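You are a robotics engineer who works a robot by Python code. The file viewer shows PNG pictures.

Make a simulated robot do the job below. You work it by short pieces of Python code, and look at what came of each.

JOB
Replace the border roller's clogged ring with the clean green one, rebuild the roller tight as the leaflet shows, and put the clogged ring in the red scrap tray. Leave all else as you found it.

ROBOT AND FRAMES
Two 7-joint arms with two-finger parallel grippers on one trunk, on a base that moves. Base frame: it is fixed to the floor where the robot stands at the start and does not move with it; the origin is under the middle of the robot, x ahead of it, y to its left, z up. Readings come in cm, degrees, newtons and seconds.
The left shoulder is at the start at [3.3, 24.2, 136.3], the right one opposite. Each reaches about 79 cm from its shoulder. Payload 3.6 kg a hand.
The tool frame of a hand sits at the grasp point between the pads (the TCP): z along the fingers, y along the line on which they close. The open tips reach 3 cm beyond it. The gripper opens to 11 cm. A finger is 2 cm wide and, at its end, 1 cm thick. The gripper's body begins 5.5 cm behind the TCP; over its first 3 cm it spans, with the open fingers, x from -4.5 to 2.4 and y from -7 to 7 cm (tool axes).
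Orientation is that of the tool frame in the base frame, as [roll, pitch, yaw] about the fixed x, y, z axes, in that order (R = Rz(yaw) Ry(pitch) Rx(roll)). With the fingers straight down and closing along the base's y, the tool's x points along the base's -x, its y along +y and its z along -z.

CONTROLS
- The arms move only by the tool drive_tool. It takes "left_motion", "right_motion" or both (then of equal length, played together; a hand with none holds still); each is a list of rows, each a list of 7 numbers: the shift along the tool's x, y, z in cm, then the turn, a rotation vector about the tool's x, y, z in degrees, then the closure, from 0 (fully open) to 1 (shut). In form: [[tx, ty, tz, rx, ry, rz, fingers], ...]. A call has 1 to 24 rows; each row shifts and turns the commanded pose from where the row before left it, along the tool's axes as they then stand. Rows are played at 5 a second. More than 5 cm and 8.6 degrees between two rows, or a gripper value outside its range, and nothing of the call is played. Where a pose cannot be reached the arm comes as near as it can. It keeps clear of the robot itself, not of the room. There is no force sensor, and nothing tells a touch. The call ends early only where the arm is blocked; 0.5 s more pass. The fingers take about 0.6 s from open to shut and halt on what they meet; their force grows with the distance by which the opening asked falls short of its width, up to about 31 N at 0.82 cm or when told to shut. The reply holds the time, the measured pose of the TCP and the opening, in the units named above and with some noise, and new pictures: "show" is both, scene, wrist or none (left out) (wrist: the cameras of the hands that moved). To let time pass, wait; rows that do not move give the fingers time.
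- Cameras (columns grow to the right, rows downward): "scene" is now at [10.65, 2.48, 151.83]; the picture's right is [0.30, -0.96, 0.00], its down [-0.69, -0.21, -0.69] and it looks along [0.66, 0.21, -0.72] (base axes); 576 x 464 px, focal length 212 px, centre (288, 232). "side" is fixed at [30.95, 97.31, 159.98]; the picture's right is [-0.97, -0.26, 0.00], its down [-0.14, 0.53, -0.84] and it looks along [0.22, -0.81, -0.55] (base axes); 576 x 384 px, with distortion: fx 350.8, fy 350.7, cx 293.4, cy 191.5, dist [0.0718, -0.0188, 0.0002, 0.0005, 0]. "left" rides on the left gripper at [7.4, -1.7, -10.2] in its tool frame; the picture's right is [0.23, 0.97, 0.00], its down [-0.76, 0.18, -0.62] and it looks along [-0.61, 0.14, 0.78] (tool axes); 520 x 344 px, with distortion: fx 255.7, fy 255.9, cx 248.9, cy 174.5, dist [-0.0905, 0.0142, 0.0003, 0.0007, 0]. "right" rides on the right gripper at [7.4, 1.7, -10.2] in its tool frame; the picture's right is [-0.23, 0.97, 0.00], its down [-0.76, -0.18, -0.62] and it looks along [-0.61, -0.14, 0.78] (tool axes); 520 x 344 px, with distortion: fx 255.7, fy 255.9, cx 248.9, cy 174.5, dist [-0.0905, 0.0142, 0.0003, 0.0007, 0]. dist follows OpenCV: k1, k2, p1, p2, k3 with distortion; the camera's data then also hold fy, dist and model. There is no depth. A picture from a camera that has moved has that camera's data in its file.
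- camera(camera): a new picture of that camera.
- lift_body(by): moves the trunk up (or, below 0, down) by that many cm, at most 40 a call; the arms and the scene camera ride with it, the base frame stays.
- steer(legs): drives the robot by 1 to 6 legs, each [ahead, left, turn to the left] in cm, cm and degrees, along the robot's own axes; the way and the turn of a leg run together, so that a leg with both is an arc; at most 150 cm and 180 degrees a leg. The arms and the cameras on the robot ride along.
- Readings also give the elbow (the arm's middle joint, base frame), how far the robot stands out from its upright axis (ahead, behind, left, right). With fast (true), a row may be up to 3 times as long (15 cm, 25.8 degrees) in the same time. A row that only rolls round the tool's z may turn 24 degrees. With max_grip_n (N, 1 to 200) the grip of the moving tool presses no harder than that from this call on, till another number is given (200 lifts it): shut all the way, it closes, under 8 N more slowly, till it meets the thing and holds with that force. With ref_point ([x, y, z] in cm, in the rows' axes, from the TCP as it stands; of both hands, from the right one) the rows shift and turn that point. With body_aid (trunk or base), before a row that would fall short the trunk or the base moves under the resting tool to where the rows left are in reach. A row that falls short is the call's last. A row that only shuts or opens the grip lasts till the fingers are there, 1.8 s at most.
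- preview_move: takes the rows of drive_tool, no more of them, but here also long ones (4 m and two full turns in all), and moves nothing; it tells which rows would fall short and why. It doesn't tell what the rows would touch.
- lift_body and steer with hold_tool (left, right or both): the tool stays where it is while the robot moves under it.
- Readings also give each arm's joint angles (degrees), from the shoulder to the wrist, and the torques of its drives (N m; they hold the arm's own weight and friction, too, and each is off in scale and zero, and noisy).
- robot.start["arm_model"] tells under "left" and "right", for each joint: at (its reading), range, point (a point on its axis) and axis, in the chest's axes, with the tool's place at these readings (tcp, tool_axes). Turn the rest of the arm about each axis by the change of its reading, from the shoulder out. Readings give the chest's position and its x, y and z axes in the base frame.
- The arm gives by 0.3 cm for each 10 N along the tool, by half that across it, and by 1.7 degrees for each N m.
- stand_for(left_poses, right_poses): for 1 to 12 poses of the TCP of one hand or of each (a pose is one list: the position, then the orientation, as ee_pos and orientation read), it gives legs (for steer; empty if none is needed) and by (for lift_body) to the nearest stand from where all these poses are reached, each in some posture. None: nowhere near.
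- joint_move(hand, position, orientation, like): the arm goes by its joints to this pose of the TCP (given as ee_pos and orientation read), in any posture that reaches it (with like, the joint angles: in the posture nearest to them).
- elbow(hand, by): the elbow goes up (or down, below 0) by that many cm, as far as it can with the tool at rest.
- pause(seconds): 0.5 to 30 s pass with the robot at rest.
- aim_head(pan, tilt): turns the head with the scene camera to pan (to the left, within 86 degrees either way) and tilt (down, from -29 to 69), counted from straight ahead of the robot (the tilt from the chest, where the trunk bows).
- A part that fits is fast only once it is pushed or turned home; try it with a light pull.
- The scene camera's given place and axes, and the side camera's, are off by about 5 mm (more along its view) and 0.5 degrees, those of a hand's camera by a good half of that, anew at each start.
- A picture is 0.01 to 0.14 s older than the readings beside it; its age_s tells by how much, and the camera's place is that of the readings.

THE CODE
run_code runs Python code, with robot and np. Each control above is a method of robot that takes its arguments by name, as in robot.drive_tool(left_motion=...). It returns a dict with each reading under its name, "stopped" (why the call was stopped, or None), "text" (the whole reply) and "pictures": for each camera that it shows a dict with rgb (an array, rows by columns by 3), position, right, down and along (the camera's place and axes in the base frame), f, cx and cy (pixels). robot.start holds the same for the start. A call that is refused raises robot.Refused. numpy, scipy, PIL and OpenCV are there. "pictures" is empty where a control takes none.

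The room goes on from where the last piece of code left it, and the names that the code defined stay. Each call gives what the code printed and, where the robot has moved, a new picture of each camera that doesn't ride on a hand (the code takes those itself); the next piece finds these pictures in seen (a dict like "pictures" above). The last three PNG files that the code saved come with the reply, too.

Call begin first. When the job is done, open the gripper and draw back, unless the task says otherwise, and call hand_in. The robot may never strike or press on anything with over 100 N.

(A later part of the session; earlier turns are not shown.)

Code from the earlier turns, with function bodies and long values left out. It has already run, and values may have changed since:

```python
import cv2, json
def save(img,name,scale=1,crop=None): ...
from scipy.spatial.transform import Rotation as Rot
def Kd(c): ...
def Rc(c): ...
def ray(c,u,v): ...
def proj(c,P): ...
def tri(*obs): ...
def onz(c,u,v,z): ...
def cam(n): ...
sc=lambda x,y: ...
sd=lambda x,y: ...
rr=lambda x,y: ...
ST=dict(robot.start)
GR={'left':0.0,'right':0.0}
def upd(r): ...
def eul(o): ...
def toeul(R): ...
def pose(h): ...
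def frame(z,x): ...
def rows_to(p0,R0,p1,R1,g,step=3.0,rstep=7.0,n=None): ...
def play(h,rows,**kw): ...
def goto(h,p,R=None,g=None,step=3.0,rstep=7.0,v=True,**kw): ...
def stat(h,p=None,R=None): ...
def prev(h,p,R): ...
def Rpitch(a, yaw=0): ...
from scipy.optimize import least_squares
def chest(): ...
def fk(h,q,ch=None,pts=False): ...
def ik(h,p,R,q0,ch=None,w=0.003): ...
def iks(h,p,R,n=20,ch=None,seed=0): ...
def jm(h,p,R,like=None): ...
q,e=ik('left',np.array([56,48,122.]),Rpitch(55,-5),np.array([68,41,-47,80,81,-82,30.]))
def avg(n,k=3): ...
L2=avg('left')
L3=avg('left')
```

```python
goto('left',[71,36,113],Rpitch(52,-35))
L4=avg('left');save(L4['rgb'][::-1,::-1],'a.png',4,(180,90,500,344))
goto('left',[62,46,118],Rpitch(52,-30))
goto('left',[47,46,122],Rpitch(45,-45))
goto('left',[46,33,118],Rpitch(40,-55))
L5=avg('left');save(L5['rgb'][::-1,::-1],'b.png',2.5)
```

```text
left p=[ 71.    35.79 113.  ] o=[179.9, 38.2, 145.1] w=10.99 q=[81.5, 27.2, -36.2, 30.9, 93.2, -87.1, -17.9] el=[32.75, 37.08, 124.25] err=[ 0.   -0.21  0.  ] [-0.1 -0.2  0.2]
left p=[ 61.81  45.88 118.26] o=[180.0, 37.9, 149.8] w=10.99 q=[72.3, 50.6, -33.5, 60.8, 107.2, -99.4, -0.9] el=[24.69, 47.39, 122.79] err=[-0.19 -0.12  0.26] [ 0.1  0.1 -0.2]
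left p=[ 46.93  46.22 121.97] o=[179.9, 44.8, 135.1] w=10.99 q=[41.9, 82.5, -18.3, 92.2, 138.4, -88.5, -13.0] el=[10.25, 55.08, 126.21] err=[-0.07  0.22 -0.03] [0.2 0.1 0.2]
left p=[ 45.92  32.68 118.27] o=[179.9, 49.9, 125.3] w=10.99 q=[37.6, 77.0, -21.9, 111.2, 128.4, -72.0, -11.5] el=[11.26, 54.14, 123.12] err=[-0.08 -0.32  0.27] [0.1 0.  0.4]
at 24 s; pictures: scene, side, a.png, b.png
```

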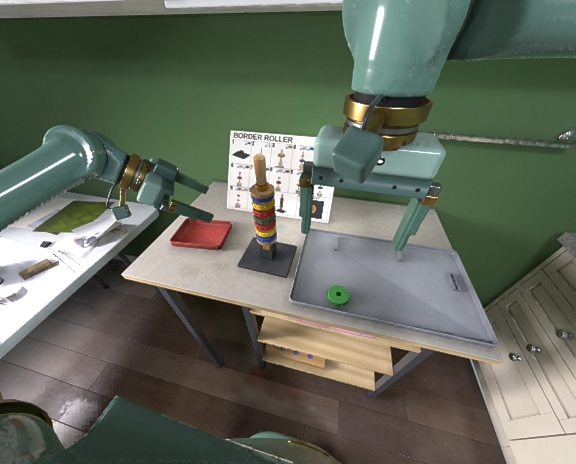

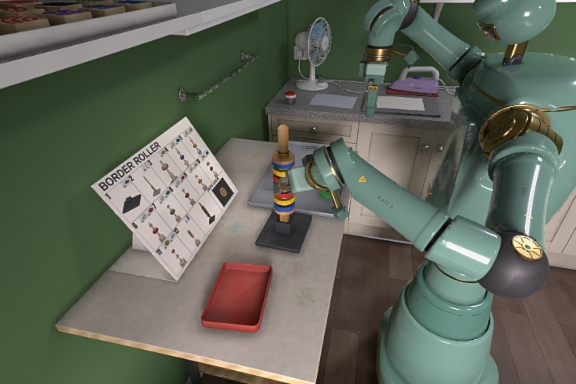

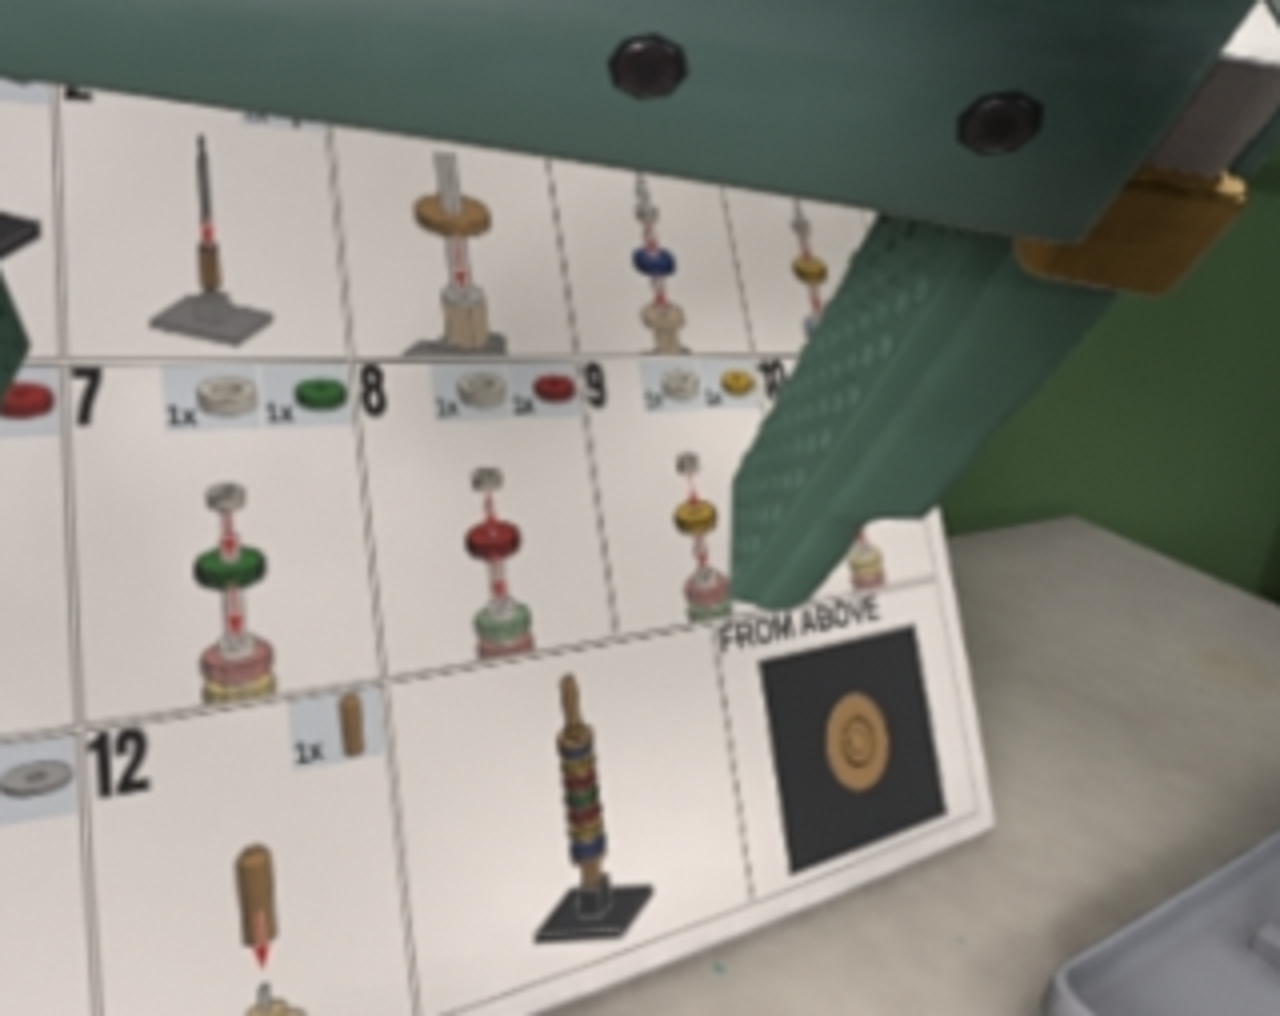

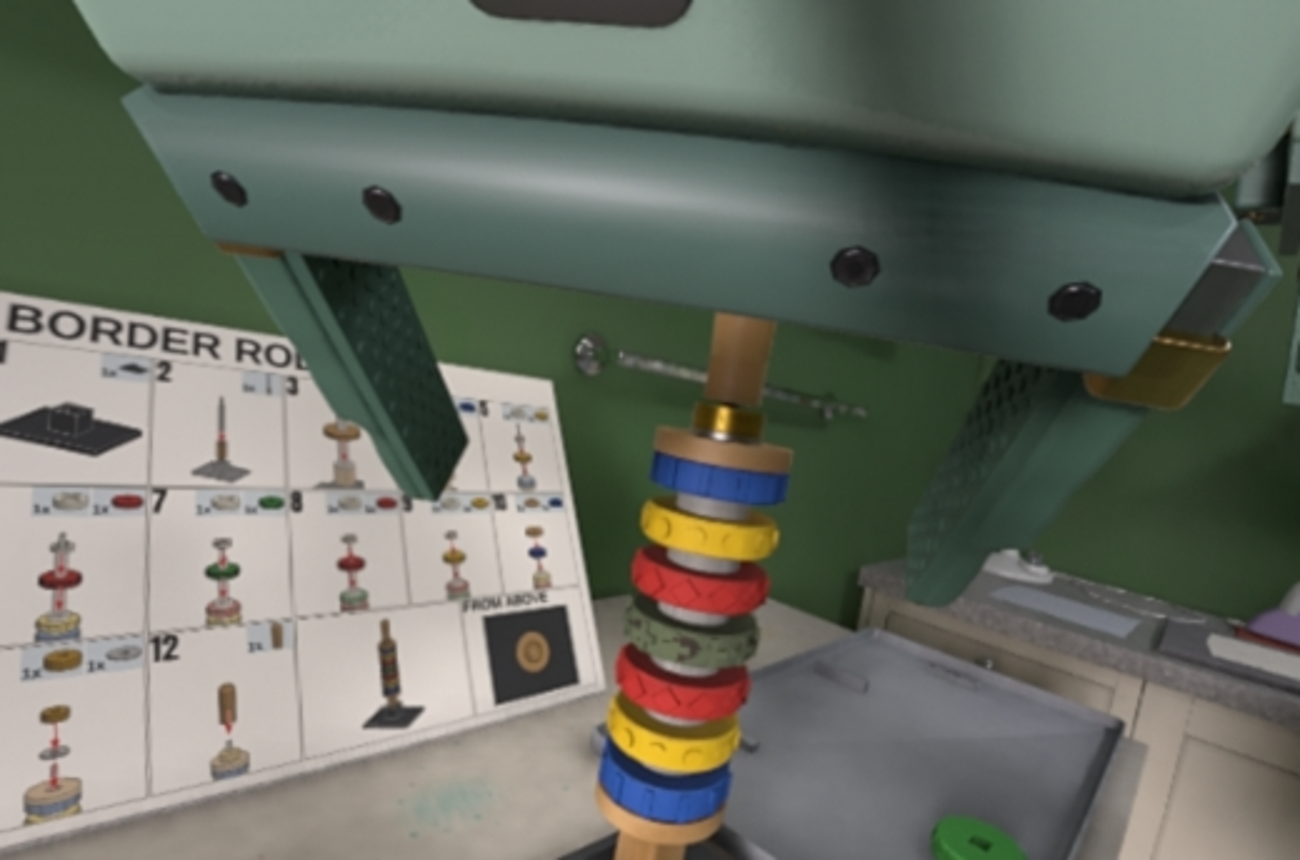

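```python
goto('left',[42,38,120],Rpitch(40,-45))
r=upd(robot.steer(legs=[[3,14,0]]));print(r['text'])
upd(robot.aim_head(pan=0,tilt=42))
def Rup(a,yaw=0):
    # fingers a deg below horizontal toward yaw; camera above/ahead
    return Rpitch(a,yaw)@np.diag([-1,-1,1.])
o=iks('right',[50,-5,110],Rup(40,30),n=14);print()
o=iks('right',[53,19,118],Rup(40,30),n=14);print()
o=iks('right',[54.4,20,124],Rpitch(90,30),n=14)
```

```text
left p=[ 42.33  38.21 119.96] o=[-179.9, 50.1, 134.9] w=10.99 q=[33.9, 103.3, -31.7, 115.8, 143.9, -48.3, -29.7] el=[3.97, 55.03, 134.8] err=[ 0.33  0.21 -0.04] [-0.1 -0.  -0.2]
clock: 26.3
left_ee_pos: [45.39, 51.77, 119.98]
left_orientation: [-180.0, 50.0, 134.6]
left_gripper_width: 10.99
left_joint angles: [33.9, 103.2, -31.5, 115.8, 143.8, -48.6, -29.6]
left_joint torques: [5.62, 11.59, 5.86, -0.97, 0.11, 0.54, 0.12]
left_elbow: [7.04, 68.76, 134.74]
right_ee_pos: [37.88, 13.4, 127.91]
right_orientation: [179.9, -0.1, 180.0]
right_gripper_width: 10.97
right_joint angles: [127.4, 14.0, -92.4, 101.4, -92.1, 108.8, -128.4]
right_joint torques: [10.82, 1.63, 5.97, -2.27, 0.05, -0.12, -0.03]
right_elbow: [33.41, -15.19, 145.47]
trunk travel left (down, up): [-40.1, 36.2]
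robot x, y, heading: [2.72, 13.86, 0.1]
stands out: [49.0, 29.6, 61.4, 34.2]
chest position: [5.65, 13.81, 128.77]
chest axes: [[0.9974, -0.0013, -0.0726], [0.0014, 1.0, 0.0013], [0.0726, -0.0014, 0.9974]]
head pan, tilt: [15.0, 42.0]
14 [  66.   64.  -72.  130.   60.  -62. -118.] elbow [ 22. -37. 122.]
14 [  54.   61.  -57.  130.   62.  -68. -122.] elbow [ 22. -36. 119.]
14 [  46.   58.  -47.  130.   64.  -72. -125.] elbow [ 21. -36. 116.]
14 [  41.   55.  -42.  130.   65.  -76. -127.] elbow [ 21. -35. 114.]
14 [  22.   25.  -11.  130.   71. -106. -142.] elbow [ 19. -23. 103.]
10 [  67.   64.  -72.  130. -154.   62.   29.] elbow [ 22. -37. 122.]
10 [  86.   65.  -95.  130. -154.   54.   40.] elbow [ 23. -37. 126.]
7 [  40.   54.  -40.  130. -157.   77.    9.] elbow [ 21. -35. 114.]

35 [ 89.  17. -82. 109.  69. -88. -89.] elbow [ 38. -17. 126.]
35 [ 79.  15. -71. 109.  68. -97. -94.] elbow [ 38. -16. 121.]
33 [  68.   10.  -60.  109.   65. -107. -100.] elbow [ 36. -13. 116.]
20 [ 118.   14. -112.  109. -144.   60.   71.] elbow [ 36. -15. 140.]
11 [ 103.   17.  -96.  109. -153.   75.   54.] elbow [ 38. -17. 133.]
11 [ 45. -12. -34. 109. 144. 123. -29.] elbow [ 29.  -2. 108.]
0 [  39.  -23.  -26.  109.   38. -124. -137.] elbow [ 26.   3. 107.]
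0 [ 39. -23. -26. 109. 132. 124. -43.] elbow [ 26.   3. 107.]

13 [ 113.  -10.  -95.   46.  150. -120.   67.] elbow [ 36.  -2. 138.]
12 [ 105.  -11.  -77.   46.  140. -134.   77.] elbow [ 37.  -2. 135.]
12 [ 104.  -11.  -72.   46.  138. -138.   80.] elbow [ 37.  -2. 134.]
10 [  99.  -13.  -62.   46.  134. -148.   87.] elbow [ 37.  -1. 133.]
10 [  99.  -13.  -60.   46.  134. -149.   87.] elbow [ 37.  -1. 132.]
9 [  98.  -14.  -58.   46.  133. -152.   89.] elbow [ 37.  -1. 132.]
8 [ 113.  -10.  -93.   46. -114.  122.  164.] elbow [ 36.  -2. 138.]
7 [ 127.  -15. -128.   46.  -68.  103.  165.] elbow [ 33.   0. 143.]
at 28 s; pictures: scene, side
```

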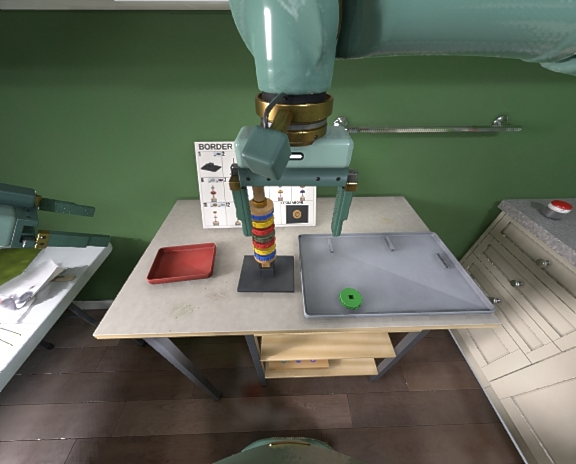

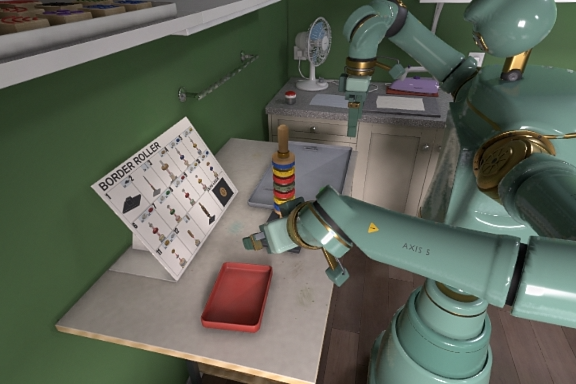

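```python
goto('right',[42,-2,125],Rpitch(90,0))
goto('right',[50,-4,110],Rpitch(90,0))
A1=avg('right');save(A1['rgb'][::-1,::-1],'a.png',2.5)
goto('right',[57,-20,110],Rpitch(90,-10))
A2=avg('right');save(A2['rgb'][::-1,::-1],'b.png',2.5)
```

```text
right p=[ 41.9   -1.79 125.19] o=[179.9, -0.1, 180.0] w=10.97 q=[128.1, 39.6, -101.6, 111.7, -97.6, 110.2, -146.1] el=[29.19, -27.75, 142.62] err=[-0.1   0.21  0.19] [ 0.1  0.1 -0. ]
right p=[ 49.96  -4.06 109.87] o=[180.0, 0.2, 180.0] w=10.97 q=[109.1, 37.6, -109.7, 101.0, -108.0, 92.9, -147.4] el=[33.42, -27.04, 134.49] err=[-0.04 -0.06 -0.13] [ 0.  -0.2 -0. ]
right p=[ 57.14 -20.14 109.82] o=[180.0, -0.1, 170.0] w=10.97 q=[109.3, 45.9, -114.6, 77.1, -105.1, 95.2, -171.1] el=[30.83, -31.12, 133.58] err=[ 0.14 -0.14 -0.18] [0.  0.1 0. ]
at 33 s; pictures: scene, side, a.png, b.png
```

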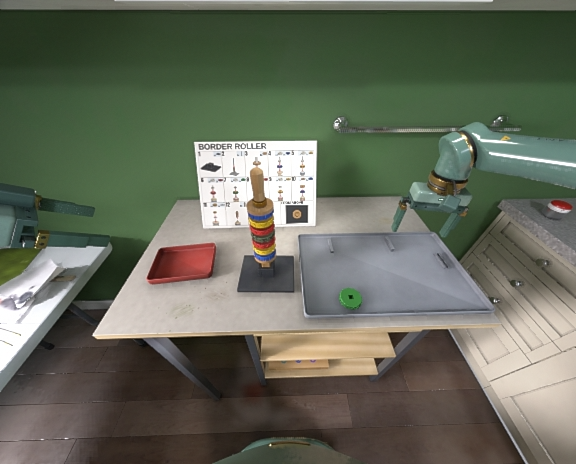

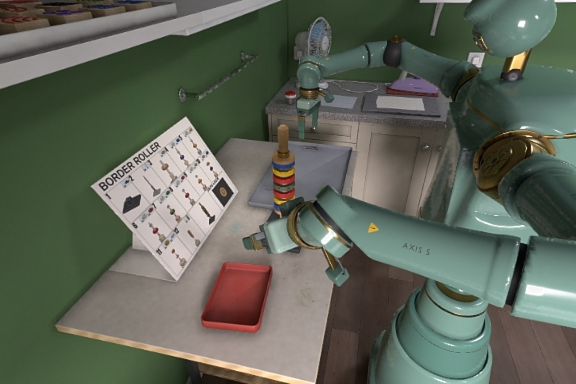

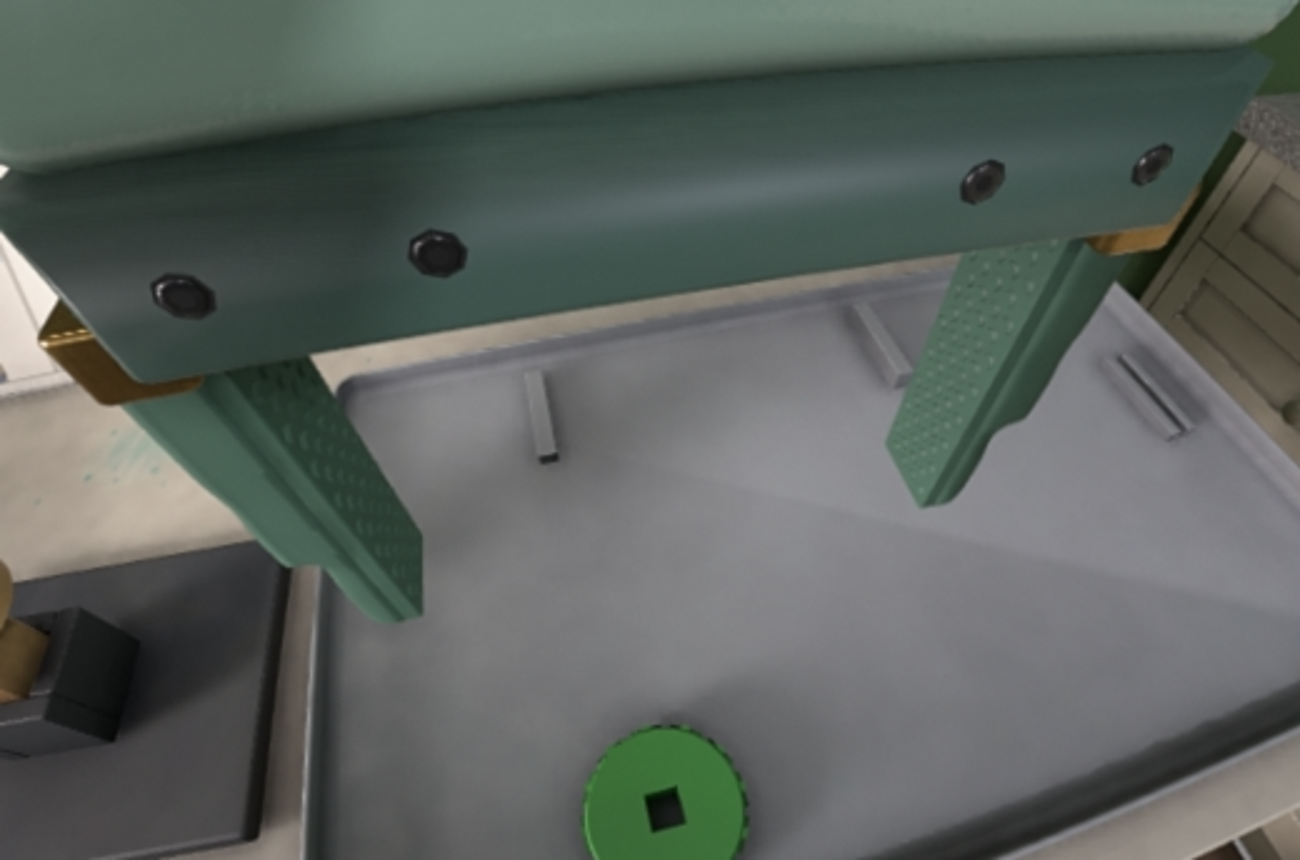

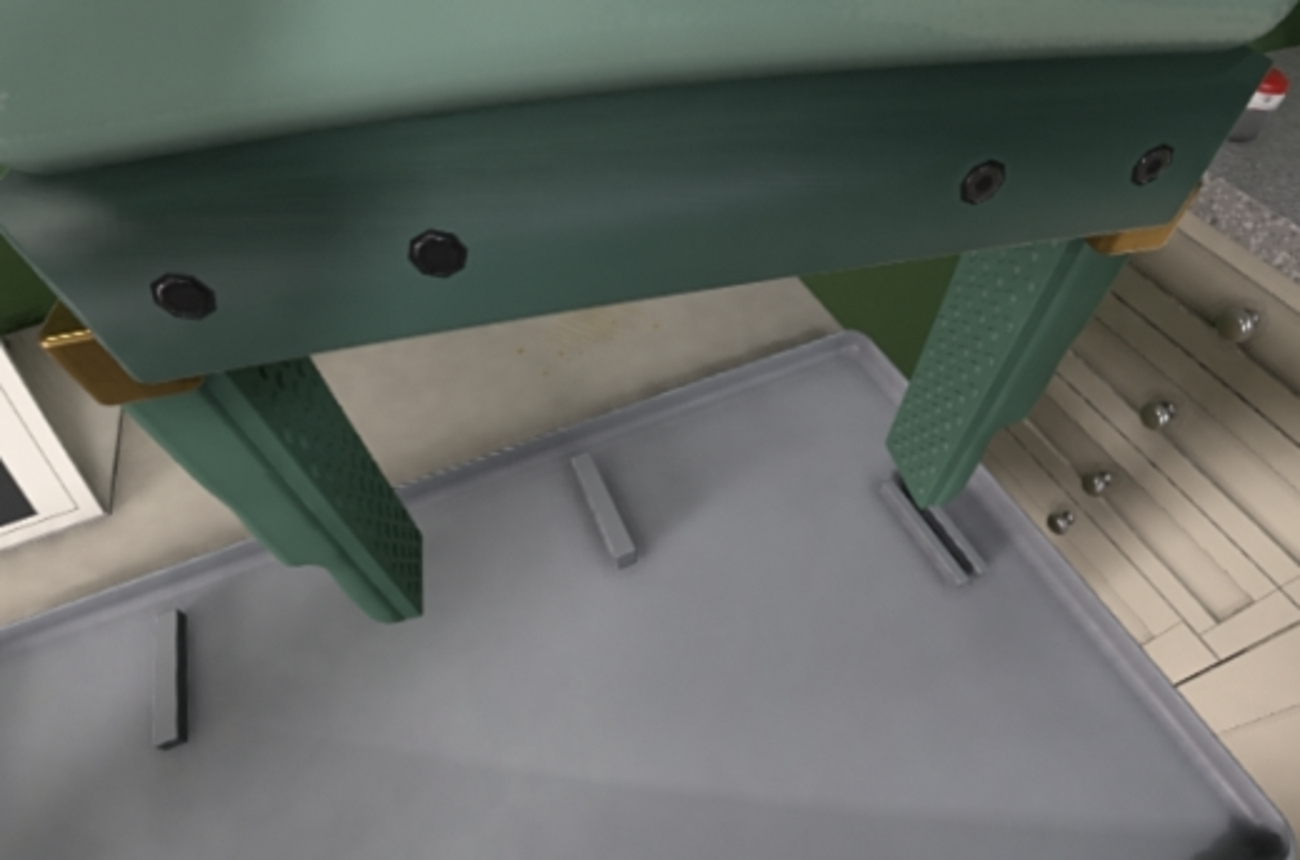

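```python
goto('right',[50,-6,110],Rpitch(90,0))
for k in range(4):
    upd(robot.pause(seconds=0.5));print(ST['right_ee_pos'],ST['right_orientation'],ST['right_joint torques'],ST['chest position'])
for d in ([0,0,0],[0,0,0],[.05,0,0],[.05,0,0],[.05,0,0],[0,.1,0],[0,0,.1],[0,0,.1],[0,0,-.1],[0,0,-.1],[-.15,-.1,0]):
    play('right',[[*d,0,0,0,0]]);print(d,ST['right_ee_pos'],ST['right_orientation'],ST['right_joint torques'],ST['chest position'],ST['clock'])
```

```text
right p=[ 49.91  -6.11 110.18] o=[-179.6, -0.1, 179.8] w=10.97 q=[110.0, 40.3, -110.4, 101.4, -108.3, 93.7, -150.1] el=[32.51, -28.53, 134.72] err=[-0.09 -0.11  0.18] [-0.4  0.1 -0.2]
[49.91, -6.16, 110.16] [-180.0, -0.1, 179.9] [13.68, -1.08, 6.94, -0.68, 0.08, 0.06, -0.06] [5.69, 13.86, 128.76]
[50.14, -6.29, 110.04] [-180.0, -0.1, 179.9] [13.6, -0.97, 6.63, -0.91, 0.12, 0.03, -0.01] [5.69, 13.85, 128.76]
[50.13, -6.29, 110.04] [-180.0, -0.1, 179.9] [13.98, -1.29, 7.02, -0.27, 0.18, 0.03, -0.02] [5.69, 13.85, 128.76]
[50.14, -6.29, 110.04] [-180.0, -0.1, 179.9] [13.48, -2.07, 6.91, -1.35, 0.12, 0.01, -0.05] [5.69, 13.85, 128.76]
[0, 0, 0] [50.14, -6.29, 110.04] [-180.0, -0.1, 179.9] [13.46, -1.26, 7.0, -0.79, 0.14, 0.1, -0.02] [5.69, 13.85, 128.76] 36.8
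[0, 0, 0] [50.13, -6.29, 110.04] [-180.0, -0.1, 179.9] [13.94, -1.04, 7.19, -1.05, 0.17, -0.02, 0.0] [5.69, 13.85, 128.76] 37.1
[0.05, 0, 0] [49.95, -6.11, 110.11] [-180.0, -0.1, 179.9] [14.25, -0.48, 6.68, -0.78, 0.1, 0.05, 0.1] [5.69, 13.85, 128.76] 37.7
[0.05, 0, 0] [49.96, -6.12, 110.11] [-180.0, -0.1, 179.9] [13.75, -0.61, 6.91, -0.75, 0.15, 0.0, 0.01] [5.69, 13.85, 128.76] 38.0
[0.05, 0, 0] [49.93, -6.16, 110.19] [-180.0, -0.1, 179.9] [13.57, -0.26, 6.43, -0.54, 0.1, 0.0, -0.05] [5.68, 13.85, 128.76] 38.6
[0, 0.1, 0] [49.89, -5.85, 110.09] [-180.0, -0.1, 179.9] [13.51, -1.55, 6.66, -1.05, 0.15, -0.04, 0.0] [5.68, 13.85, 128.76] 39.1
[0, 0, 0.1] [49.94, -5.85, 110.05] [-180.0, -0.1, 179.9] [14.02, -1.76, 6.53, -0.66, 0.14, 0.0, -0.09] [5.69, 13.85, 128.76] 39.6
[0, 0, 0.1] [49.83, -5.89, 109.92] [-180.0, -0.1, 179.9] [13.92, -0.02, 6.42, -0.86, 0.05, -0.05, -0.05] [5.69, 13.85, 128.76] 40.1
[0, 0, -0.1] [49.9, -6.04, 110.19] [-180.0, -0.1, 179.9] [13.75, -0.62, 6.68, -0.37, 0.14, 0.01, 0.04] [5.69, 13.84, 128.76] 40.6
[0, 0, -0.1] [49.85, -5.98, 110.13] [-180.0, -0.1, 179.9] [13.81, -1.46, 7.06, -0.36, 0.18, 0.11, 0.01] [5.69, 13.85, 128.76] 41.1
[-0.15, -0.1, 0] [49.89, -6.13, 110.23] [-180.0, -0.1, 179.9] [13.55, -1.1, 7.11, -1.03, 0.13, -0.11, -0.09] [5.68, 13.85, 128.76] 41.8
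at 42 s; pictures: scene, side
```

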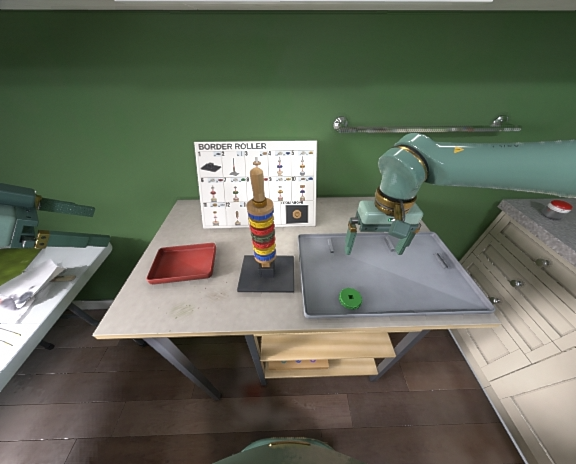

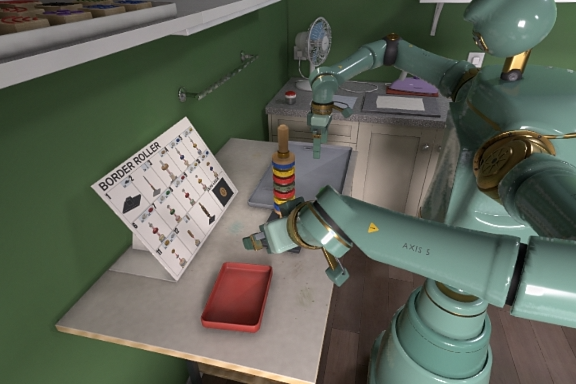

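```python
for d in ([0,0,0],[.05,0,0],[.05,0,0],[.05,0,0],[0,.1,0],[0,0,.1],[0,0,.1],[0,0,-.1],[0,0,-.1],[-.15,-.1,0],[1,0,0],[-1,0,0]):
    r=play('right',[[*d,0,0,0,0]],show='wrist');c=r['pictures']['right'];c2=cam('right')
    print(d,ST['right_ee_pos'],c['position'],c2['position'],c2['along'],c2['right'])
```

```text
[0, 0, 0] [49.9, -6.13, 110.21] [ 42.52  -4.4  120.5 ] [ 42.52  -4.4  120.5 ] [ 0.6058 -0.1425 -0.7827] [2.291e-01 9.734e-01 1.000e-04]
[0.05, 0, 0] [49.89, -6.12, 110.2] [ 42.51  -4.39 120.5 ] [ 42.51  -4.39 120.5 ] [ 0.6058 -0.1425 -0.7827] [0.2291 0.9735 0.    ]
[0.05, 0, 0] [49.88, -5.99, 110.12] [ 42.46  -4.2  120.46] [ 42.46  -4.2  120.46] [ 0.6061 -0.144  -0.7822] [ 2.307e-01  9.730e-01 -4.000e-04]
[0.05, 0, 0] [49.85, -6.14, 110.16] [ 42.44  -4.29 120.6 ] [ 42.44  -4.29 120.6 ] [ 0.6047 -0.1442 -0.7832] [ 2.315e-01  9.729e-01 -4.000e-04]
[0, 0.1, 0] [49.77, -6.0, 110.27] [ 42.4   -4.2  120.52] [ 42.4   -4.2  120.52] [ 0.6063 -0.1439 -0.782 ] [ 2.303e-01  9.732e-01 -5.000e-04]
[0, 0, 0.1] [49.72, -5.95, 110.19] [ 42.4   -4.14 120.44] [ 42.4   -4.14 120.44] [ 0.6057 -0.1448 -0.7825] [ 0.2312  0.973  -0.001 ]
[0, 0, 0.1] [49.78, -5.98, 110.08] [ 42.48  -4.12 120.27] [ 42.48  -4.12 120.27] [ 0.6041 -0.1442 -0.7837] [ 2.319e-01  9.727e-01 -2.000e-04]
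[0, 0, -0.1] [49.76, -5.97, 110.09] [ 42.47  -4.12 120.28] [ 42.47  -4.12 120.28] [ 0.6043 -0.1441 -0.7837] [ 2.318e-01  9.728e-01 -3.000e-04]
[0, 0, -0.1] [49.87, -6.04, 110.14] [ 42.52  -4.21 120.4 ] [ 42.52  -4.21 120.4 ] [ 0.6074 -0.1424 -0.7815] [ 2.282e-01  9.736e-01 -1.000e-04]
[-0.15, -0.1, 0] [49.95, -6.22, 110.27] [ 42.7   -4.41 120.43] [ 42.7   -4.41 120.43] [ 0.6057 -0.1431 -0.7827] [2.302e-01 9.732e-01 2.000e-04]
[1, 0, 0] [48.9, -6.0, 110.2] [ 41.66  -4.29 120.5 ] [ 41.66  -4.29 120.5 ] [ 0.6066 -0.143  -0.782 ] [2.304e-01 9.731e-01 9.000e-04]
[-1, 0, 0] [49.95, -5.95, 110.18] [ 42.68  -4.31 120.36] [ 42.68  -4.31 120.36] [ 0.604  -0.1445 -0.7838] [ 0.23    0.9732 -0.0021]
at 47 s; pictures: scene, side
```

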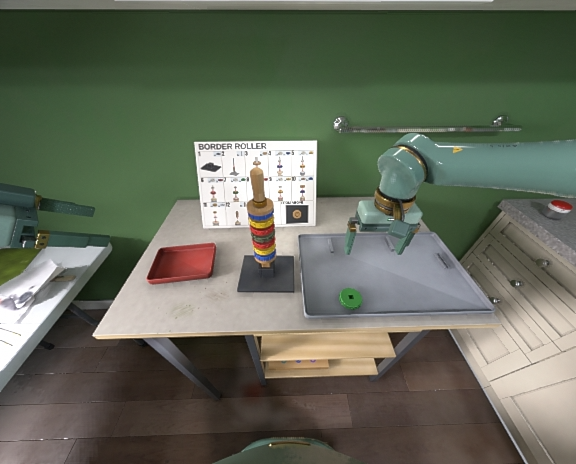

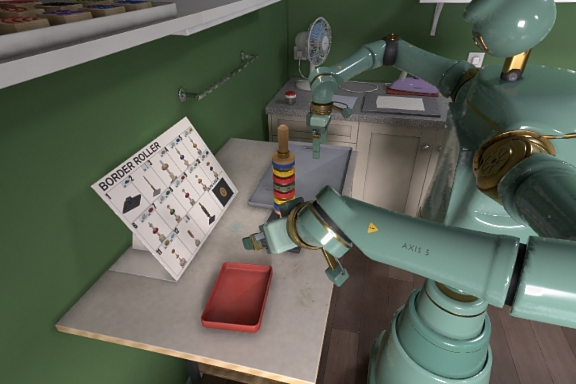

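```python
CMD={}
DEV={'left':[],'right':[]}
def stat(h,p=None,R=None):
    p1,R1=pose(h)
    s=f"{h} p={p1.round(2)} w={ST[h+'_gripper_width']} q={np.round(ST[h+'_joint angles']).astype(int)}"
    if h in CMD:
        p,R=CMD[h];s+=f" err={(p1-p).round(2)} {np.degrees(Rot.from_matrix(R1@R.T).as_rotvec()).round(1)}"
    print(s,'tq',ST[h+'_joint torques'])
def jm(h,p,R,like=None):
    kw={} if like is None else {'like':[float(v) for v in like]}
    r=upd(robot.joint_move(hand=h,position=[float(v) for v in p],orientation=[float(v) for v in toeul(R)],**kw));CMD[h]=(np.array(p,float),R.copy());stat(h);return r
class Halt(Exception): pass
def adv(p,R,rows):
    for r in rows:
        p=p+R@np.array(r[:3]);R=R@Rot.from_rotvec(np.radians(r[3:6])).as_matrix()
    return p,R
def play(h,rows,**kw):
    for i in range(0,len(rows),24):
        rs=[[float(v) for v in x] for x in rows[i:i+24]]
        r=upd(robot.drive_tool(**{h+'_motion':rs},**kw));GR[h]=rs[-1][6]
        CMD[h]=adv(*CMD[h],rs)
        e=pose(h)[0]-CMD[h][0];DEV[h].append(e)
        if r.get('stopped') or np.linalg.norm(e)>0.8:
            print(r['text'][:900]);stat(h);raise Halt()
    return r
def goto(h,p,R=None,g=None,step=3.0,rstep=7.0,v=True,**kw):
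    p0,R0_=CMD[h]
    if R is None:R=R0_
    if g is None:g=GR[h]
    r=play(h,rows_to(p0,R0_,p,R,g,step,rstep),**kw)
    if v: stat(h)
    return r
def prev(h,*poses):
    p0,R0_=CMD[h];rows=[]
    for p,R in poses:
        rows+=rows_to(p0,R0_,p,R,GR[h],n=1);p0,R0_=np.array(p,float),R
    print(robot.preview_move(**{h+'_motion':rows})['text'])
def shot(h,k=2,wait=0.5):
    if wait: upd(robot.pause(seconds=wait))
    c=avg(h,k);c['cmd']=CMD[h];c['meas']=pose(h);c['h']=h;return c
jm('right',[50,-4,110],Rpitch(90,0),ST['right_joint angles'])
G=np.array([45.7,-2.5,94.6])
CAL=[]
def viewpose(R,loc): return G-R@np.array(loc,float)
for a,yaw,loc in [(90,0,(0,0,8)),(90,0,(-5,0,14)),(90,35,(2,3,12)),(90,70,(-4,-2,9)),(90,100,(0,0,14)),(70,60,(0,0,8)),(70,20,(-3,2,10))]:
    R=Rpitch(a,yaw);goto('right',viewpose(R,loc),R);CAL.append(shot('right'))
def sheet(cs,name,cols=3,sc=1,flip=False):
    ims=[(c['rgb'] if isinstance(c,dict) else c) for c in cs]
    if flip: ims=[i[::-1,::-1] for i in ims]
    while len(ims)%cols: ims.append(ims[0]*0)
    save(np.vstack([np.hstack(ims[i:i+cols]) for i in range(0,len(ims),cols)]),name,sc)
sheet(CAL,'a.png')
```

```text
right p=[ 50.13  -4.05 109.92] w=10.97 q=[ 109   37 -109  100 -108   93 -148] err=[ 0.13 -0.05 -0.08] [-0.1  0.2 -0.1] tq [13.5, -0.75, 7.26, -0.7, 0.13, 0.0, -0.09]
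right p=[ 45.75  -2.61 102.73] w=10.97 q=[ 101   38 -111  109 -116   86 -134] err=[ 0.05 -0.11  0.13] [-0.1  0.1 -0.1] tq [12.71, 0.34, 6.77, -0.19, 0.19, -0.09, -0.07]
right p=[ 40.67  -2.73 108.48] w=10.97 q=[ 109   42 -109  123 -113   92 -129] err=[-0.03 -0.23 -0.12] [-0.1 -0.2 -0.2] tq [11.67, -1.16, 6.02, -0.22, 0.18, 0.01, -0.04]
right p=[ 48.63  -3.9  106.59] w=10.97 q=[ 116   34 -125  104  -98   77 -172] err=[-0.43 -0.09 -0.01] [-0.1  0.1 -2.4] tq [13.32, -0.77, 6.43, -1.16, -0.01, 0.02, 0.05]
clock: 53.6
left_ee_pos: [45.41, 51.96, 120.04]
left_orientation: [-179.9, 50.0, 134.6]
left_gripper_width: 10.99
left_joint angles: [33.7, 103.3, -31.3, 115.8, 144.0, -48.6, -29.7]
left_joint torques: [6.26, 11.57, 5.59, -1.55, 0.24, 0.57, 0.08]
left_elbow: [7.2, 68.6, 134.72]
right_ee_pos: [47.79, -4.07, 106.34]
right_orientation: [-179.4, 0.8, -144.5]
right_gripper_width: 10.97
right_joint angles: [118.8, 33.5, -128.6, 106.8, -96.6, 72.3, -172.6]
right_joint torques: [12.84, -0.71, 6.38, -1.02, 0.09, 0.09, -0.05]
right_elbow: [33.2, -25.74, 138.16]
right hand out of reach, approached as far as the arm can: row 1 (row 1: joint 7 at its end (1 is at the shoulder); short by 0.7 cm and 4.0 degrees)
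right joints allow a turn about the tool's z of: [350.0, 0.0]
trunk travel left (down, up): [-40.1, 36.2]
robot x, y, heading: [2.71, 13.83, 0.1]
stands out: [50.4, 29.6, 61.6, 47.0]
chest posi
right p=[ 47.79  -4.07 106.34] w=10.97 q=[ 119   34 -129  107  -97   72 -173] err=[5.34 1.5  2.74] [  0.3  -1.  -34.5] tq [12.84, -0.71, 6.38, -1.02, 0.09, 0.09, -0.05]
Traceback (most recent call last):
  File "code15", line 47, in <module>
    R=Rpitch(a,yaw);goto('right',viewpose(R,loc),R);CAL.append(shot('right'))
                    ~~~~^^^^^^^^^^^^^^^^^^^^^^^^^^^
  File "code15", line 31, in goto
    r=play(h,rows_to(p0,R0_,p,R,g,step,rstep),**kw)
  File "code15", line 25, in play
    print(r['text'][:900]);stat(h);raise Halt()
                                   ^^^^^^^^^^^^
Halt
at 54 s; pictures: scene, side
```

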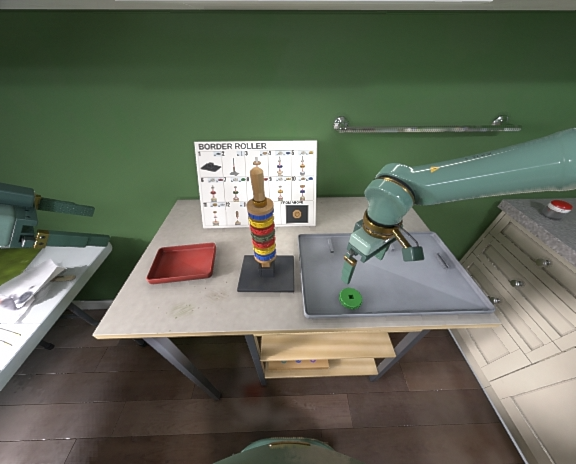

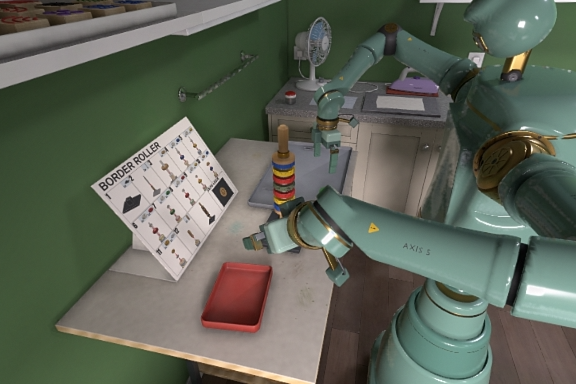

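```python
CAL=CAL[:2]
jm('right',[47,-4,108],Rpitch(90,0),[109,38,-110,105,-110,90,-140])
for R,loc in [(Rpitch(90,-45),(1,3,11)),(Rpitch(90,-90),(-3,-1,8)),(Rpitch(90,-90),(0,0,16)),(Rpitch(90,-135),(0,0,8)),(Rpitch(90,-180),(-4,2,11)),(Rpitch(90,-220),(0,0,9)),(Rpitch(90,-270),(0,-2,10)),(Rup(70,45),(0,0,8)),(Rup(50,40),(0,0,10)),(Rup(40,40),(-2,0,8)),(Rup(40,40),(-4,0,14))]:
    goto('right',viewpose(R,loc),R);CAL.append(shot('right'))
sheet(CAL,'a.png',cols=4,sc=.75)
```

```text
right p=[ 47.16  -4.03 107.85] w=10.97 q=[ 109   40 -111  108 -109   90 -141] err=[ 0.16 -0.03 -0.15] [-0.1  0.1 -0.1] tq [13.44, -0.32, 6.7, -0.2, 0.07, 0.04, -0.06]
right p=[ 44.31  -5.43 105.71] w=10.97 q=[ 103   45 -108  115 -116   91  -93] err=[ 0.02 -0.1   0.11] [-0.2  0.1 -0. ] tq [12.6, -0.14, 6.22, -0.07, 0.2, 0.07, 0.0]
right p=[ 46.9    0.46 102.49] w=10.97 q=[  94   34 -102  105 -121   93  -46] err=[ 0.2  -0.04 -0.11] [-0.1 -0.  -0. ] tq [13.53, 0.53, 7.16, 0.9, 0.05, -0.08, -0.06]
right p=[ 45.74  -2.89 110.76] w=10.97 q=[ 104   41 -100  111 -116  101  -52] err=[ 0.04 -0.39  0.16] [ 0.  -0.1  0.1] tq [12.23, -0.93, 6.82, -0.98, 0.17, 0.13, -0.05]
right p=[ 45.82  -2.53 102.63] w=10.97 q=[  90   40  -98  109 -126   98   -5] err=[ 0.12 -0.03  0.03] [-0.   0.3 -0. ] tq [12.78, 0.5, 7.13, 1.45, 0.07, -0.11, -0.06]
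right p=[ 49.77  -0.45 105.61] w=10.97 q=[  90   34  -91   99 -128  106   32] err=[0.07 0.05 0.01] [-0.2  0.2 -0.1] tq [14.11, 0.2, 6.73, 1.37, 0.06, -0.08, -0.03]
right p=[ 45.85  -2.38 103.52] w=10.97 q=[  82   40  -85  110 -136  110   74] err=[ 0.15  0.12 -0.08] [ 0.2 -0.1  0. ] tq [13.16, 0.56, 6.75, 1.47, 0.13, 0.0, -0.1]
right p=[ 43.81  -2.56 104.68] w=10.97 q=[  76   41  -76  115 -143  119  121] err=[ 0.11 -0.06  0.08] [ 0.1 -0.2 -0.5] tq [11.8, 1.29, 6.62, 1.36, 0.06, -0.06, -0.02]
right p=[ 43.75  -4.36 102.21] w=10.97 q=[  83   57  -95  126 -134   76    7] err=[-0.02  0.07  0.09] [-0.1 -0.3  0.1] tq [10.81, 0.67, 6.7, 1.72, -0.09, -0.23, 0.04]
right p=[ 40.67  -6.68 102.26] w=10.97 q=[  69   74  -91  139 -152   53   26] err=[-0.11 -0.05 -0.  ] [ 0.1  0.  -0.2] tq [7.95, 2.85, 5.52, 2.38, -0.07, -0.59, -0.11]
right p=[ 41.78  -5.55 101.21] w=10.97 q=[  44   72  -71  136 -164   43   31] err=[-0.21  0.06 -0.06] [ 0.  -0.2  0. ] tq [7.36, 6.13, 5.81, 4.32, -0.27, -0.47, -0.05]
right p=[ 39.93  -7.56 106.28] w=10.97 q=[  47   82  -68  144 -154   43   28] err=[ 0.48  0.18 -0.38] [-0.  -0.2  0. ] tq [6.12, 6.31, 5.36, 2.87, -0.12, -0.44, -0.05]
Traceback (most recent call last):
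  File "code16", line 6, in <module>
    sheet(CAL,'a.png',cols=4,sc=.75)
    ^^^^^
NameError: name 'sheet' is not defined
at 80 s; pictures: scene, side
```

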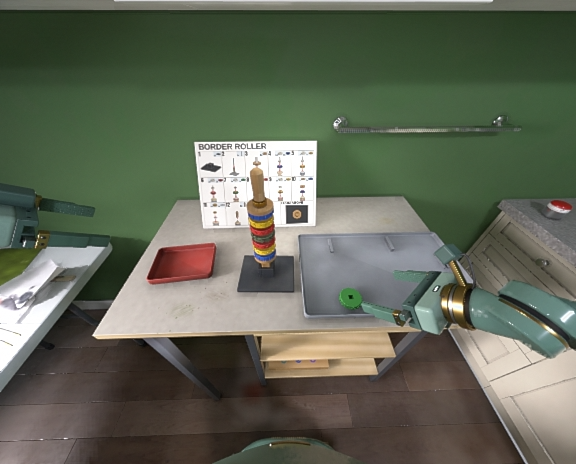

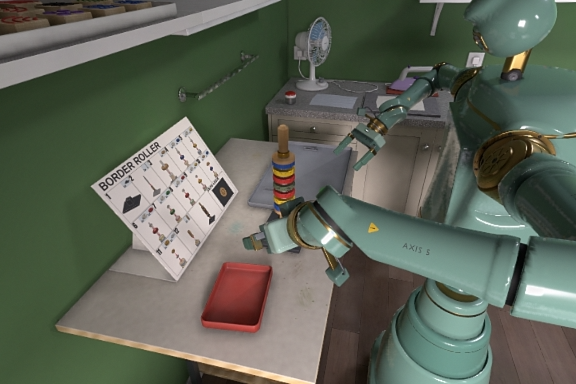

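```python
def sheet(cs,name,cols=3,sc=1,flip=False):
    ims=[(c['rgb'] if isinstance(c,dict) else c) for c in cs]
    if flip: ims=[i[::-1,::-1] for i in ims]
    while len(ims)%cols: ims.append(ims[0]*0)
    save(np.vstack([np.hstack(ims[i:i+cols]) for i in range(0,len(ims),cols)]),name,sc)
def crop(c,P,r=50,s=3):
    u,v=proj(c,P)[0];M=np.array([[s,0,-(u-r)*s],[0,s,-(v-r)*s]],float)
    return cv2.warpAffine(c['rgb'],M,(2*r*s,2*r*s),flags=cv2.INTER_CUBIC)
sheet([crop(c,G) for c in CAL],'a.png',cols=5)
# nominal mount as given
Ts=[]
for c in CAL[:-1]:
    p,R=c['cmd'];Ts.append(np.r_[R.T@(c['position']-p),Rot.from_matrix(R.T@Rc(c).T).as_rotvec()])
Ts=np.array(Ts);print(Ts.mean(0),Ts.std(0))
```

```text
[  7.29734321   1.70856442 -10.26575714  -0.47835089  -0.60427251
   1.72310152] [0.12366496 0.09251985 0.0518625  0.00203068 0.0028881  0.00291554]
at 80 s; pictures: a.png
```

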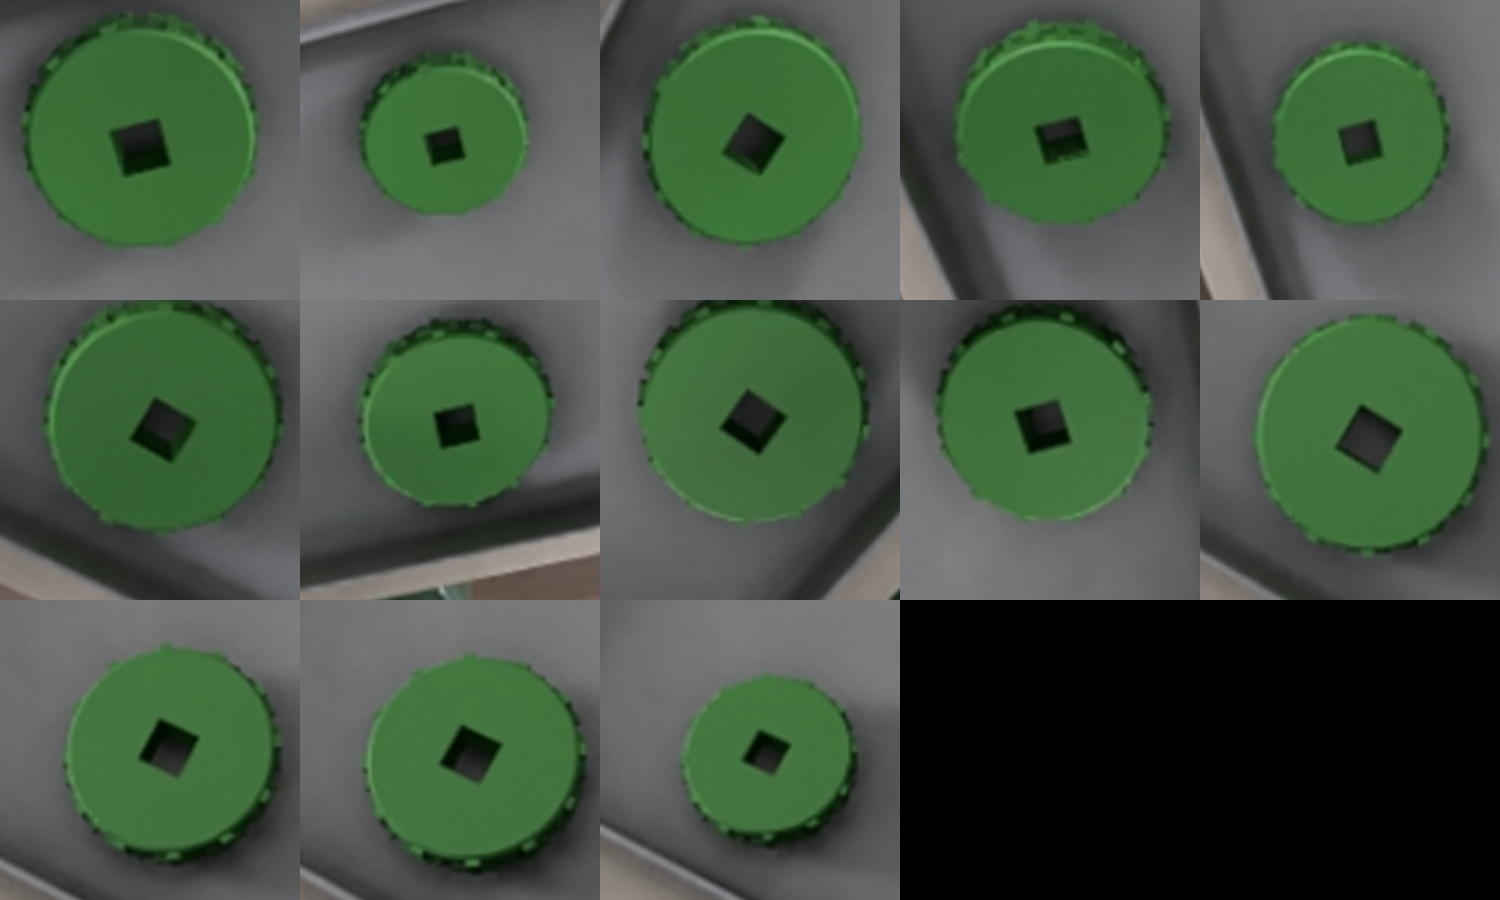

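```python
def hole_contour(c,P,r=18,s=6):
    u,v=proj(c,P)[0];M=np.array([[s,0,-(u-r)*s],[0,s,-(v-r)*s]],float)
    im=cv2.warpAffine(c['rgb'].astype(np.float32),M,(2*r*s,2*r*s),flags=cv2.INTER_CUBIC)
    f=im[...,1]-0.3*im[...,0]-0.3*im[...,2]
    hi=np.percentile(f,80);lo=np.median(f[f<hi*0.6])
    m=(f<(hi+lo)/2).astype(np.uint8)
    cs,_=cv2.findContours(m,cv2.RETR_LIST,cv2.CHAIN_APPROX_NONE)
    cs=[k for k in cs if cv2.contourArea(k)>500]
    k=min(cs,key=lambda k:np.linalg.norm(k[:,0].mean(0)-r*s))
    return k[::3,0]/s+[u-r,v-r]
def und(c,uv):
    K,d=Kd(c)
    p=cv2.undistortPointsIter(np.array(uv,float).reshape(-1,1,2),K,d,None,None,(cv2.TERM_CRITERIA_COUNT|cv2.TERM_CRITERIA_EPS,50,1e-9))[:,0]
    return np.c_[p,np.ones(len(p))]
HC=[und(c,hole_contour(c,G)) for c in CAL[:-1]]
T0=Ts.mean(0);T0[:3]=[7.4,1.7,-10.2]
def campose(pR,T):
    p,R=pR;return p+R@T[:3],R@Rot.from_rotvec(T[3:]).as_matrix()
def res(x,key='cmd',split=False):
    out=[]
    for c,n in zip(CAL,HC):
        o,Rw=campose(c[key],x[:6]);w=n@Rw.T;P=o+w*((x[8]-o[2])/w[:,2])[:,None]
        d=P[:,:2]-x[6:8];cs,sn=np.cos(x[10]),np.sin(x[10]);a=d@[cs,sn];b=d@[-sn,cs]
        out.append(np.maximum(abs(a),abs(b))-x[9]/2 if not split else np.r_[(d.max(0)+d.min(0))/2])
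    return out if split else np.concatenate(out)
for key in('meas','cmd'):
    s=least_squares(res,np.r_[T0,G,1.2,0.0],args=(key,),loss='soft_l1',f_scale=.05)
    print(key,s.x.round(3),np.degrees(s.x[10]),'rms',s.fun.std(),'dR',np.degrees((Rot.from_rotvec(T0[3:]).inv()*Rot.from_rotvec(s.x[3:6])).as_rotvec()).round(2))
    print(np.round(res(s.x,key,True),2).T)
```

```text
meas [ 6.8430e+00  1.9270e+00 -9.8570e+00 -4.6000e-01 -6.0700e-01  1.7270e+00
  4.5942e+01 -2.7490e+00  9.3564e+01  1.2480e+00  2.7000e-02] 1.5264028410949915 rms 0.056183428400665 dR [ 0.49 -0.8  -0.15]
[[ 0.03 -0.01 -0.03  0.02 -0.03  0.04 -0.02  0.01 -0.03 -0.02  0.15 -0.04]
 [-0.02  0.04  0.01 -0.01 -0.04 -0.13  0.05  0.09 -0.07  0.03 -0.01 -0.  ]]
cmd [ 7.4670e+00  1.3650e+00 -9.3920e+00 -5.0900e-01 -6.1700e-01  1.7070e+00
  4.5851e+01 -2.7190e+00  9.3812e+01  1.2280e+00  4.2000e-02] 2.4296364423946644 rms 0.0814487579777279 dR [-1.51  0.93 -0.29]
[[-0.03  0.28 -0.01 -0.15 -0.01  0.01  0.01 -0.01 -0.03 -0.06  0.15  0.08]
 [-0.03  0.02 -0.04 -0.    0.08 -0.01  0.04  0.06  0.01 -0.01 -0.07 -0.14]]
at 80 s; pictures: none, as the robot has not moved
```

```python
jm('right',[48,-10,106],Rup(50,30),[69,60,-91,125,-150,60,26])
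FI=[]
for g in (0,0.25,0.5,0.75,0.9):
    play('right',[[0,0,0,0,0,0,g]]*3);c=shot('right',3);c['w']=ST['right_gripper_width'];FI.append(c);print(c['w'])
play('right',[[0,0,0,0,0,0,0]]*3)
save(FI[0]['rgb'],'a.png',3,(100,70,480,260));save(FI[2]['rgb'],'b.png',5,(150,70,400,260));save(FI[3]['rgb'],'c.png',5,(150,70,400,260))
```

```text
right p=[ 48.11 -10.02 105.88] w=10.97 q=[  70   70  -80  128 -143   59   21] err=[ 0.11 -0.02 -0.12] [0.  0.  0.3] tq [8.82, 3.81, 7.09, 2.36, -0.23, -0.45, 0.05]
10.97
8.29
5.49
2.81
1.13
at 90 s; pictures: scene, side, a.png, b.png, c.png
```

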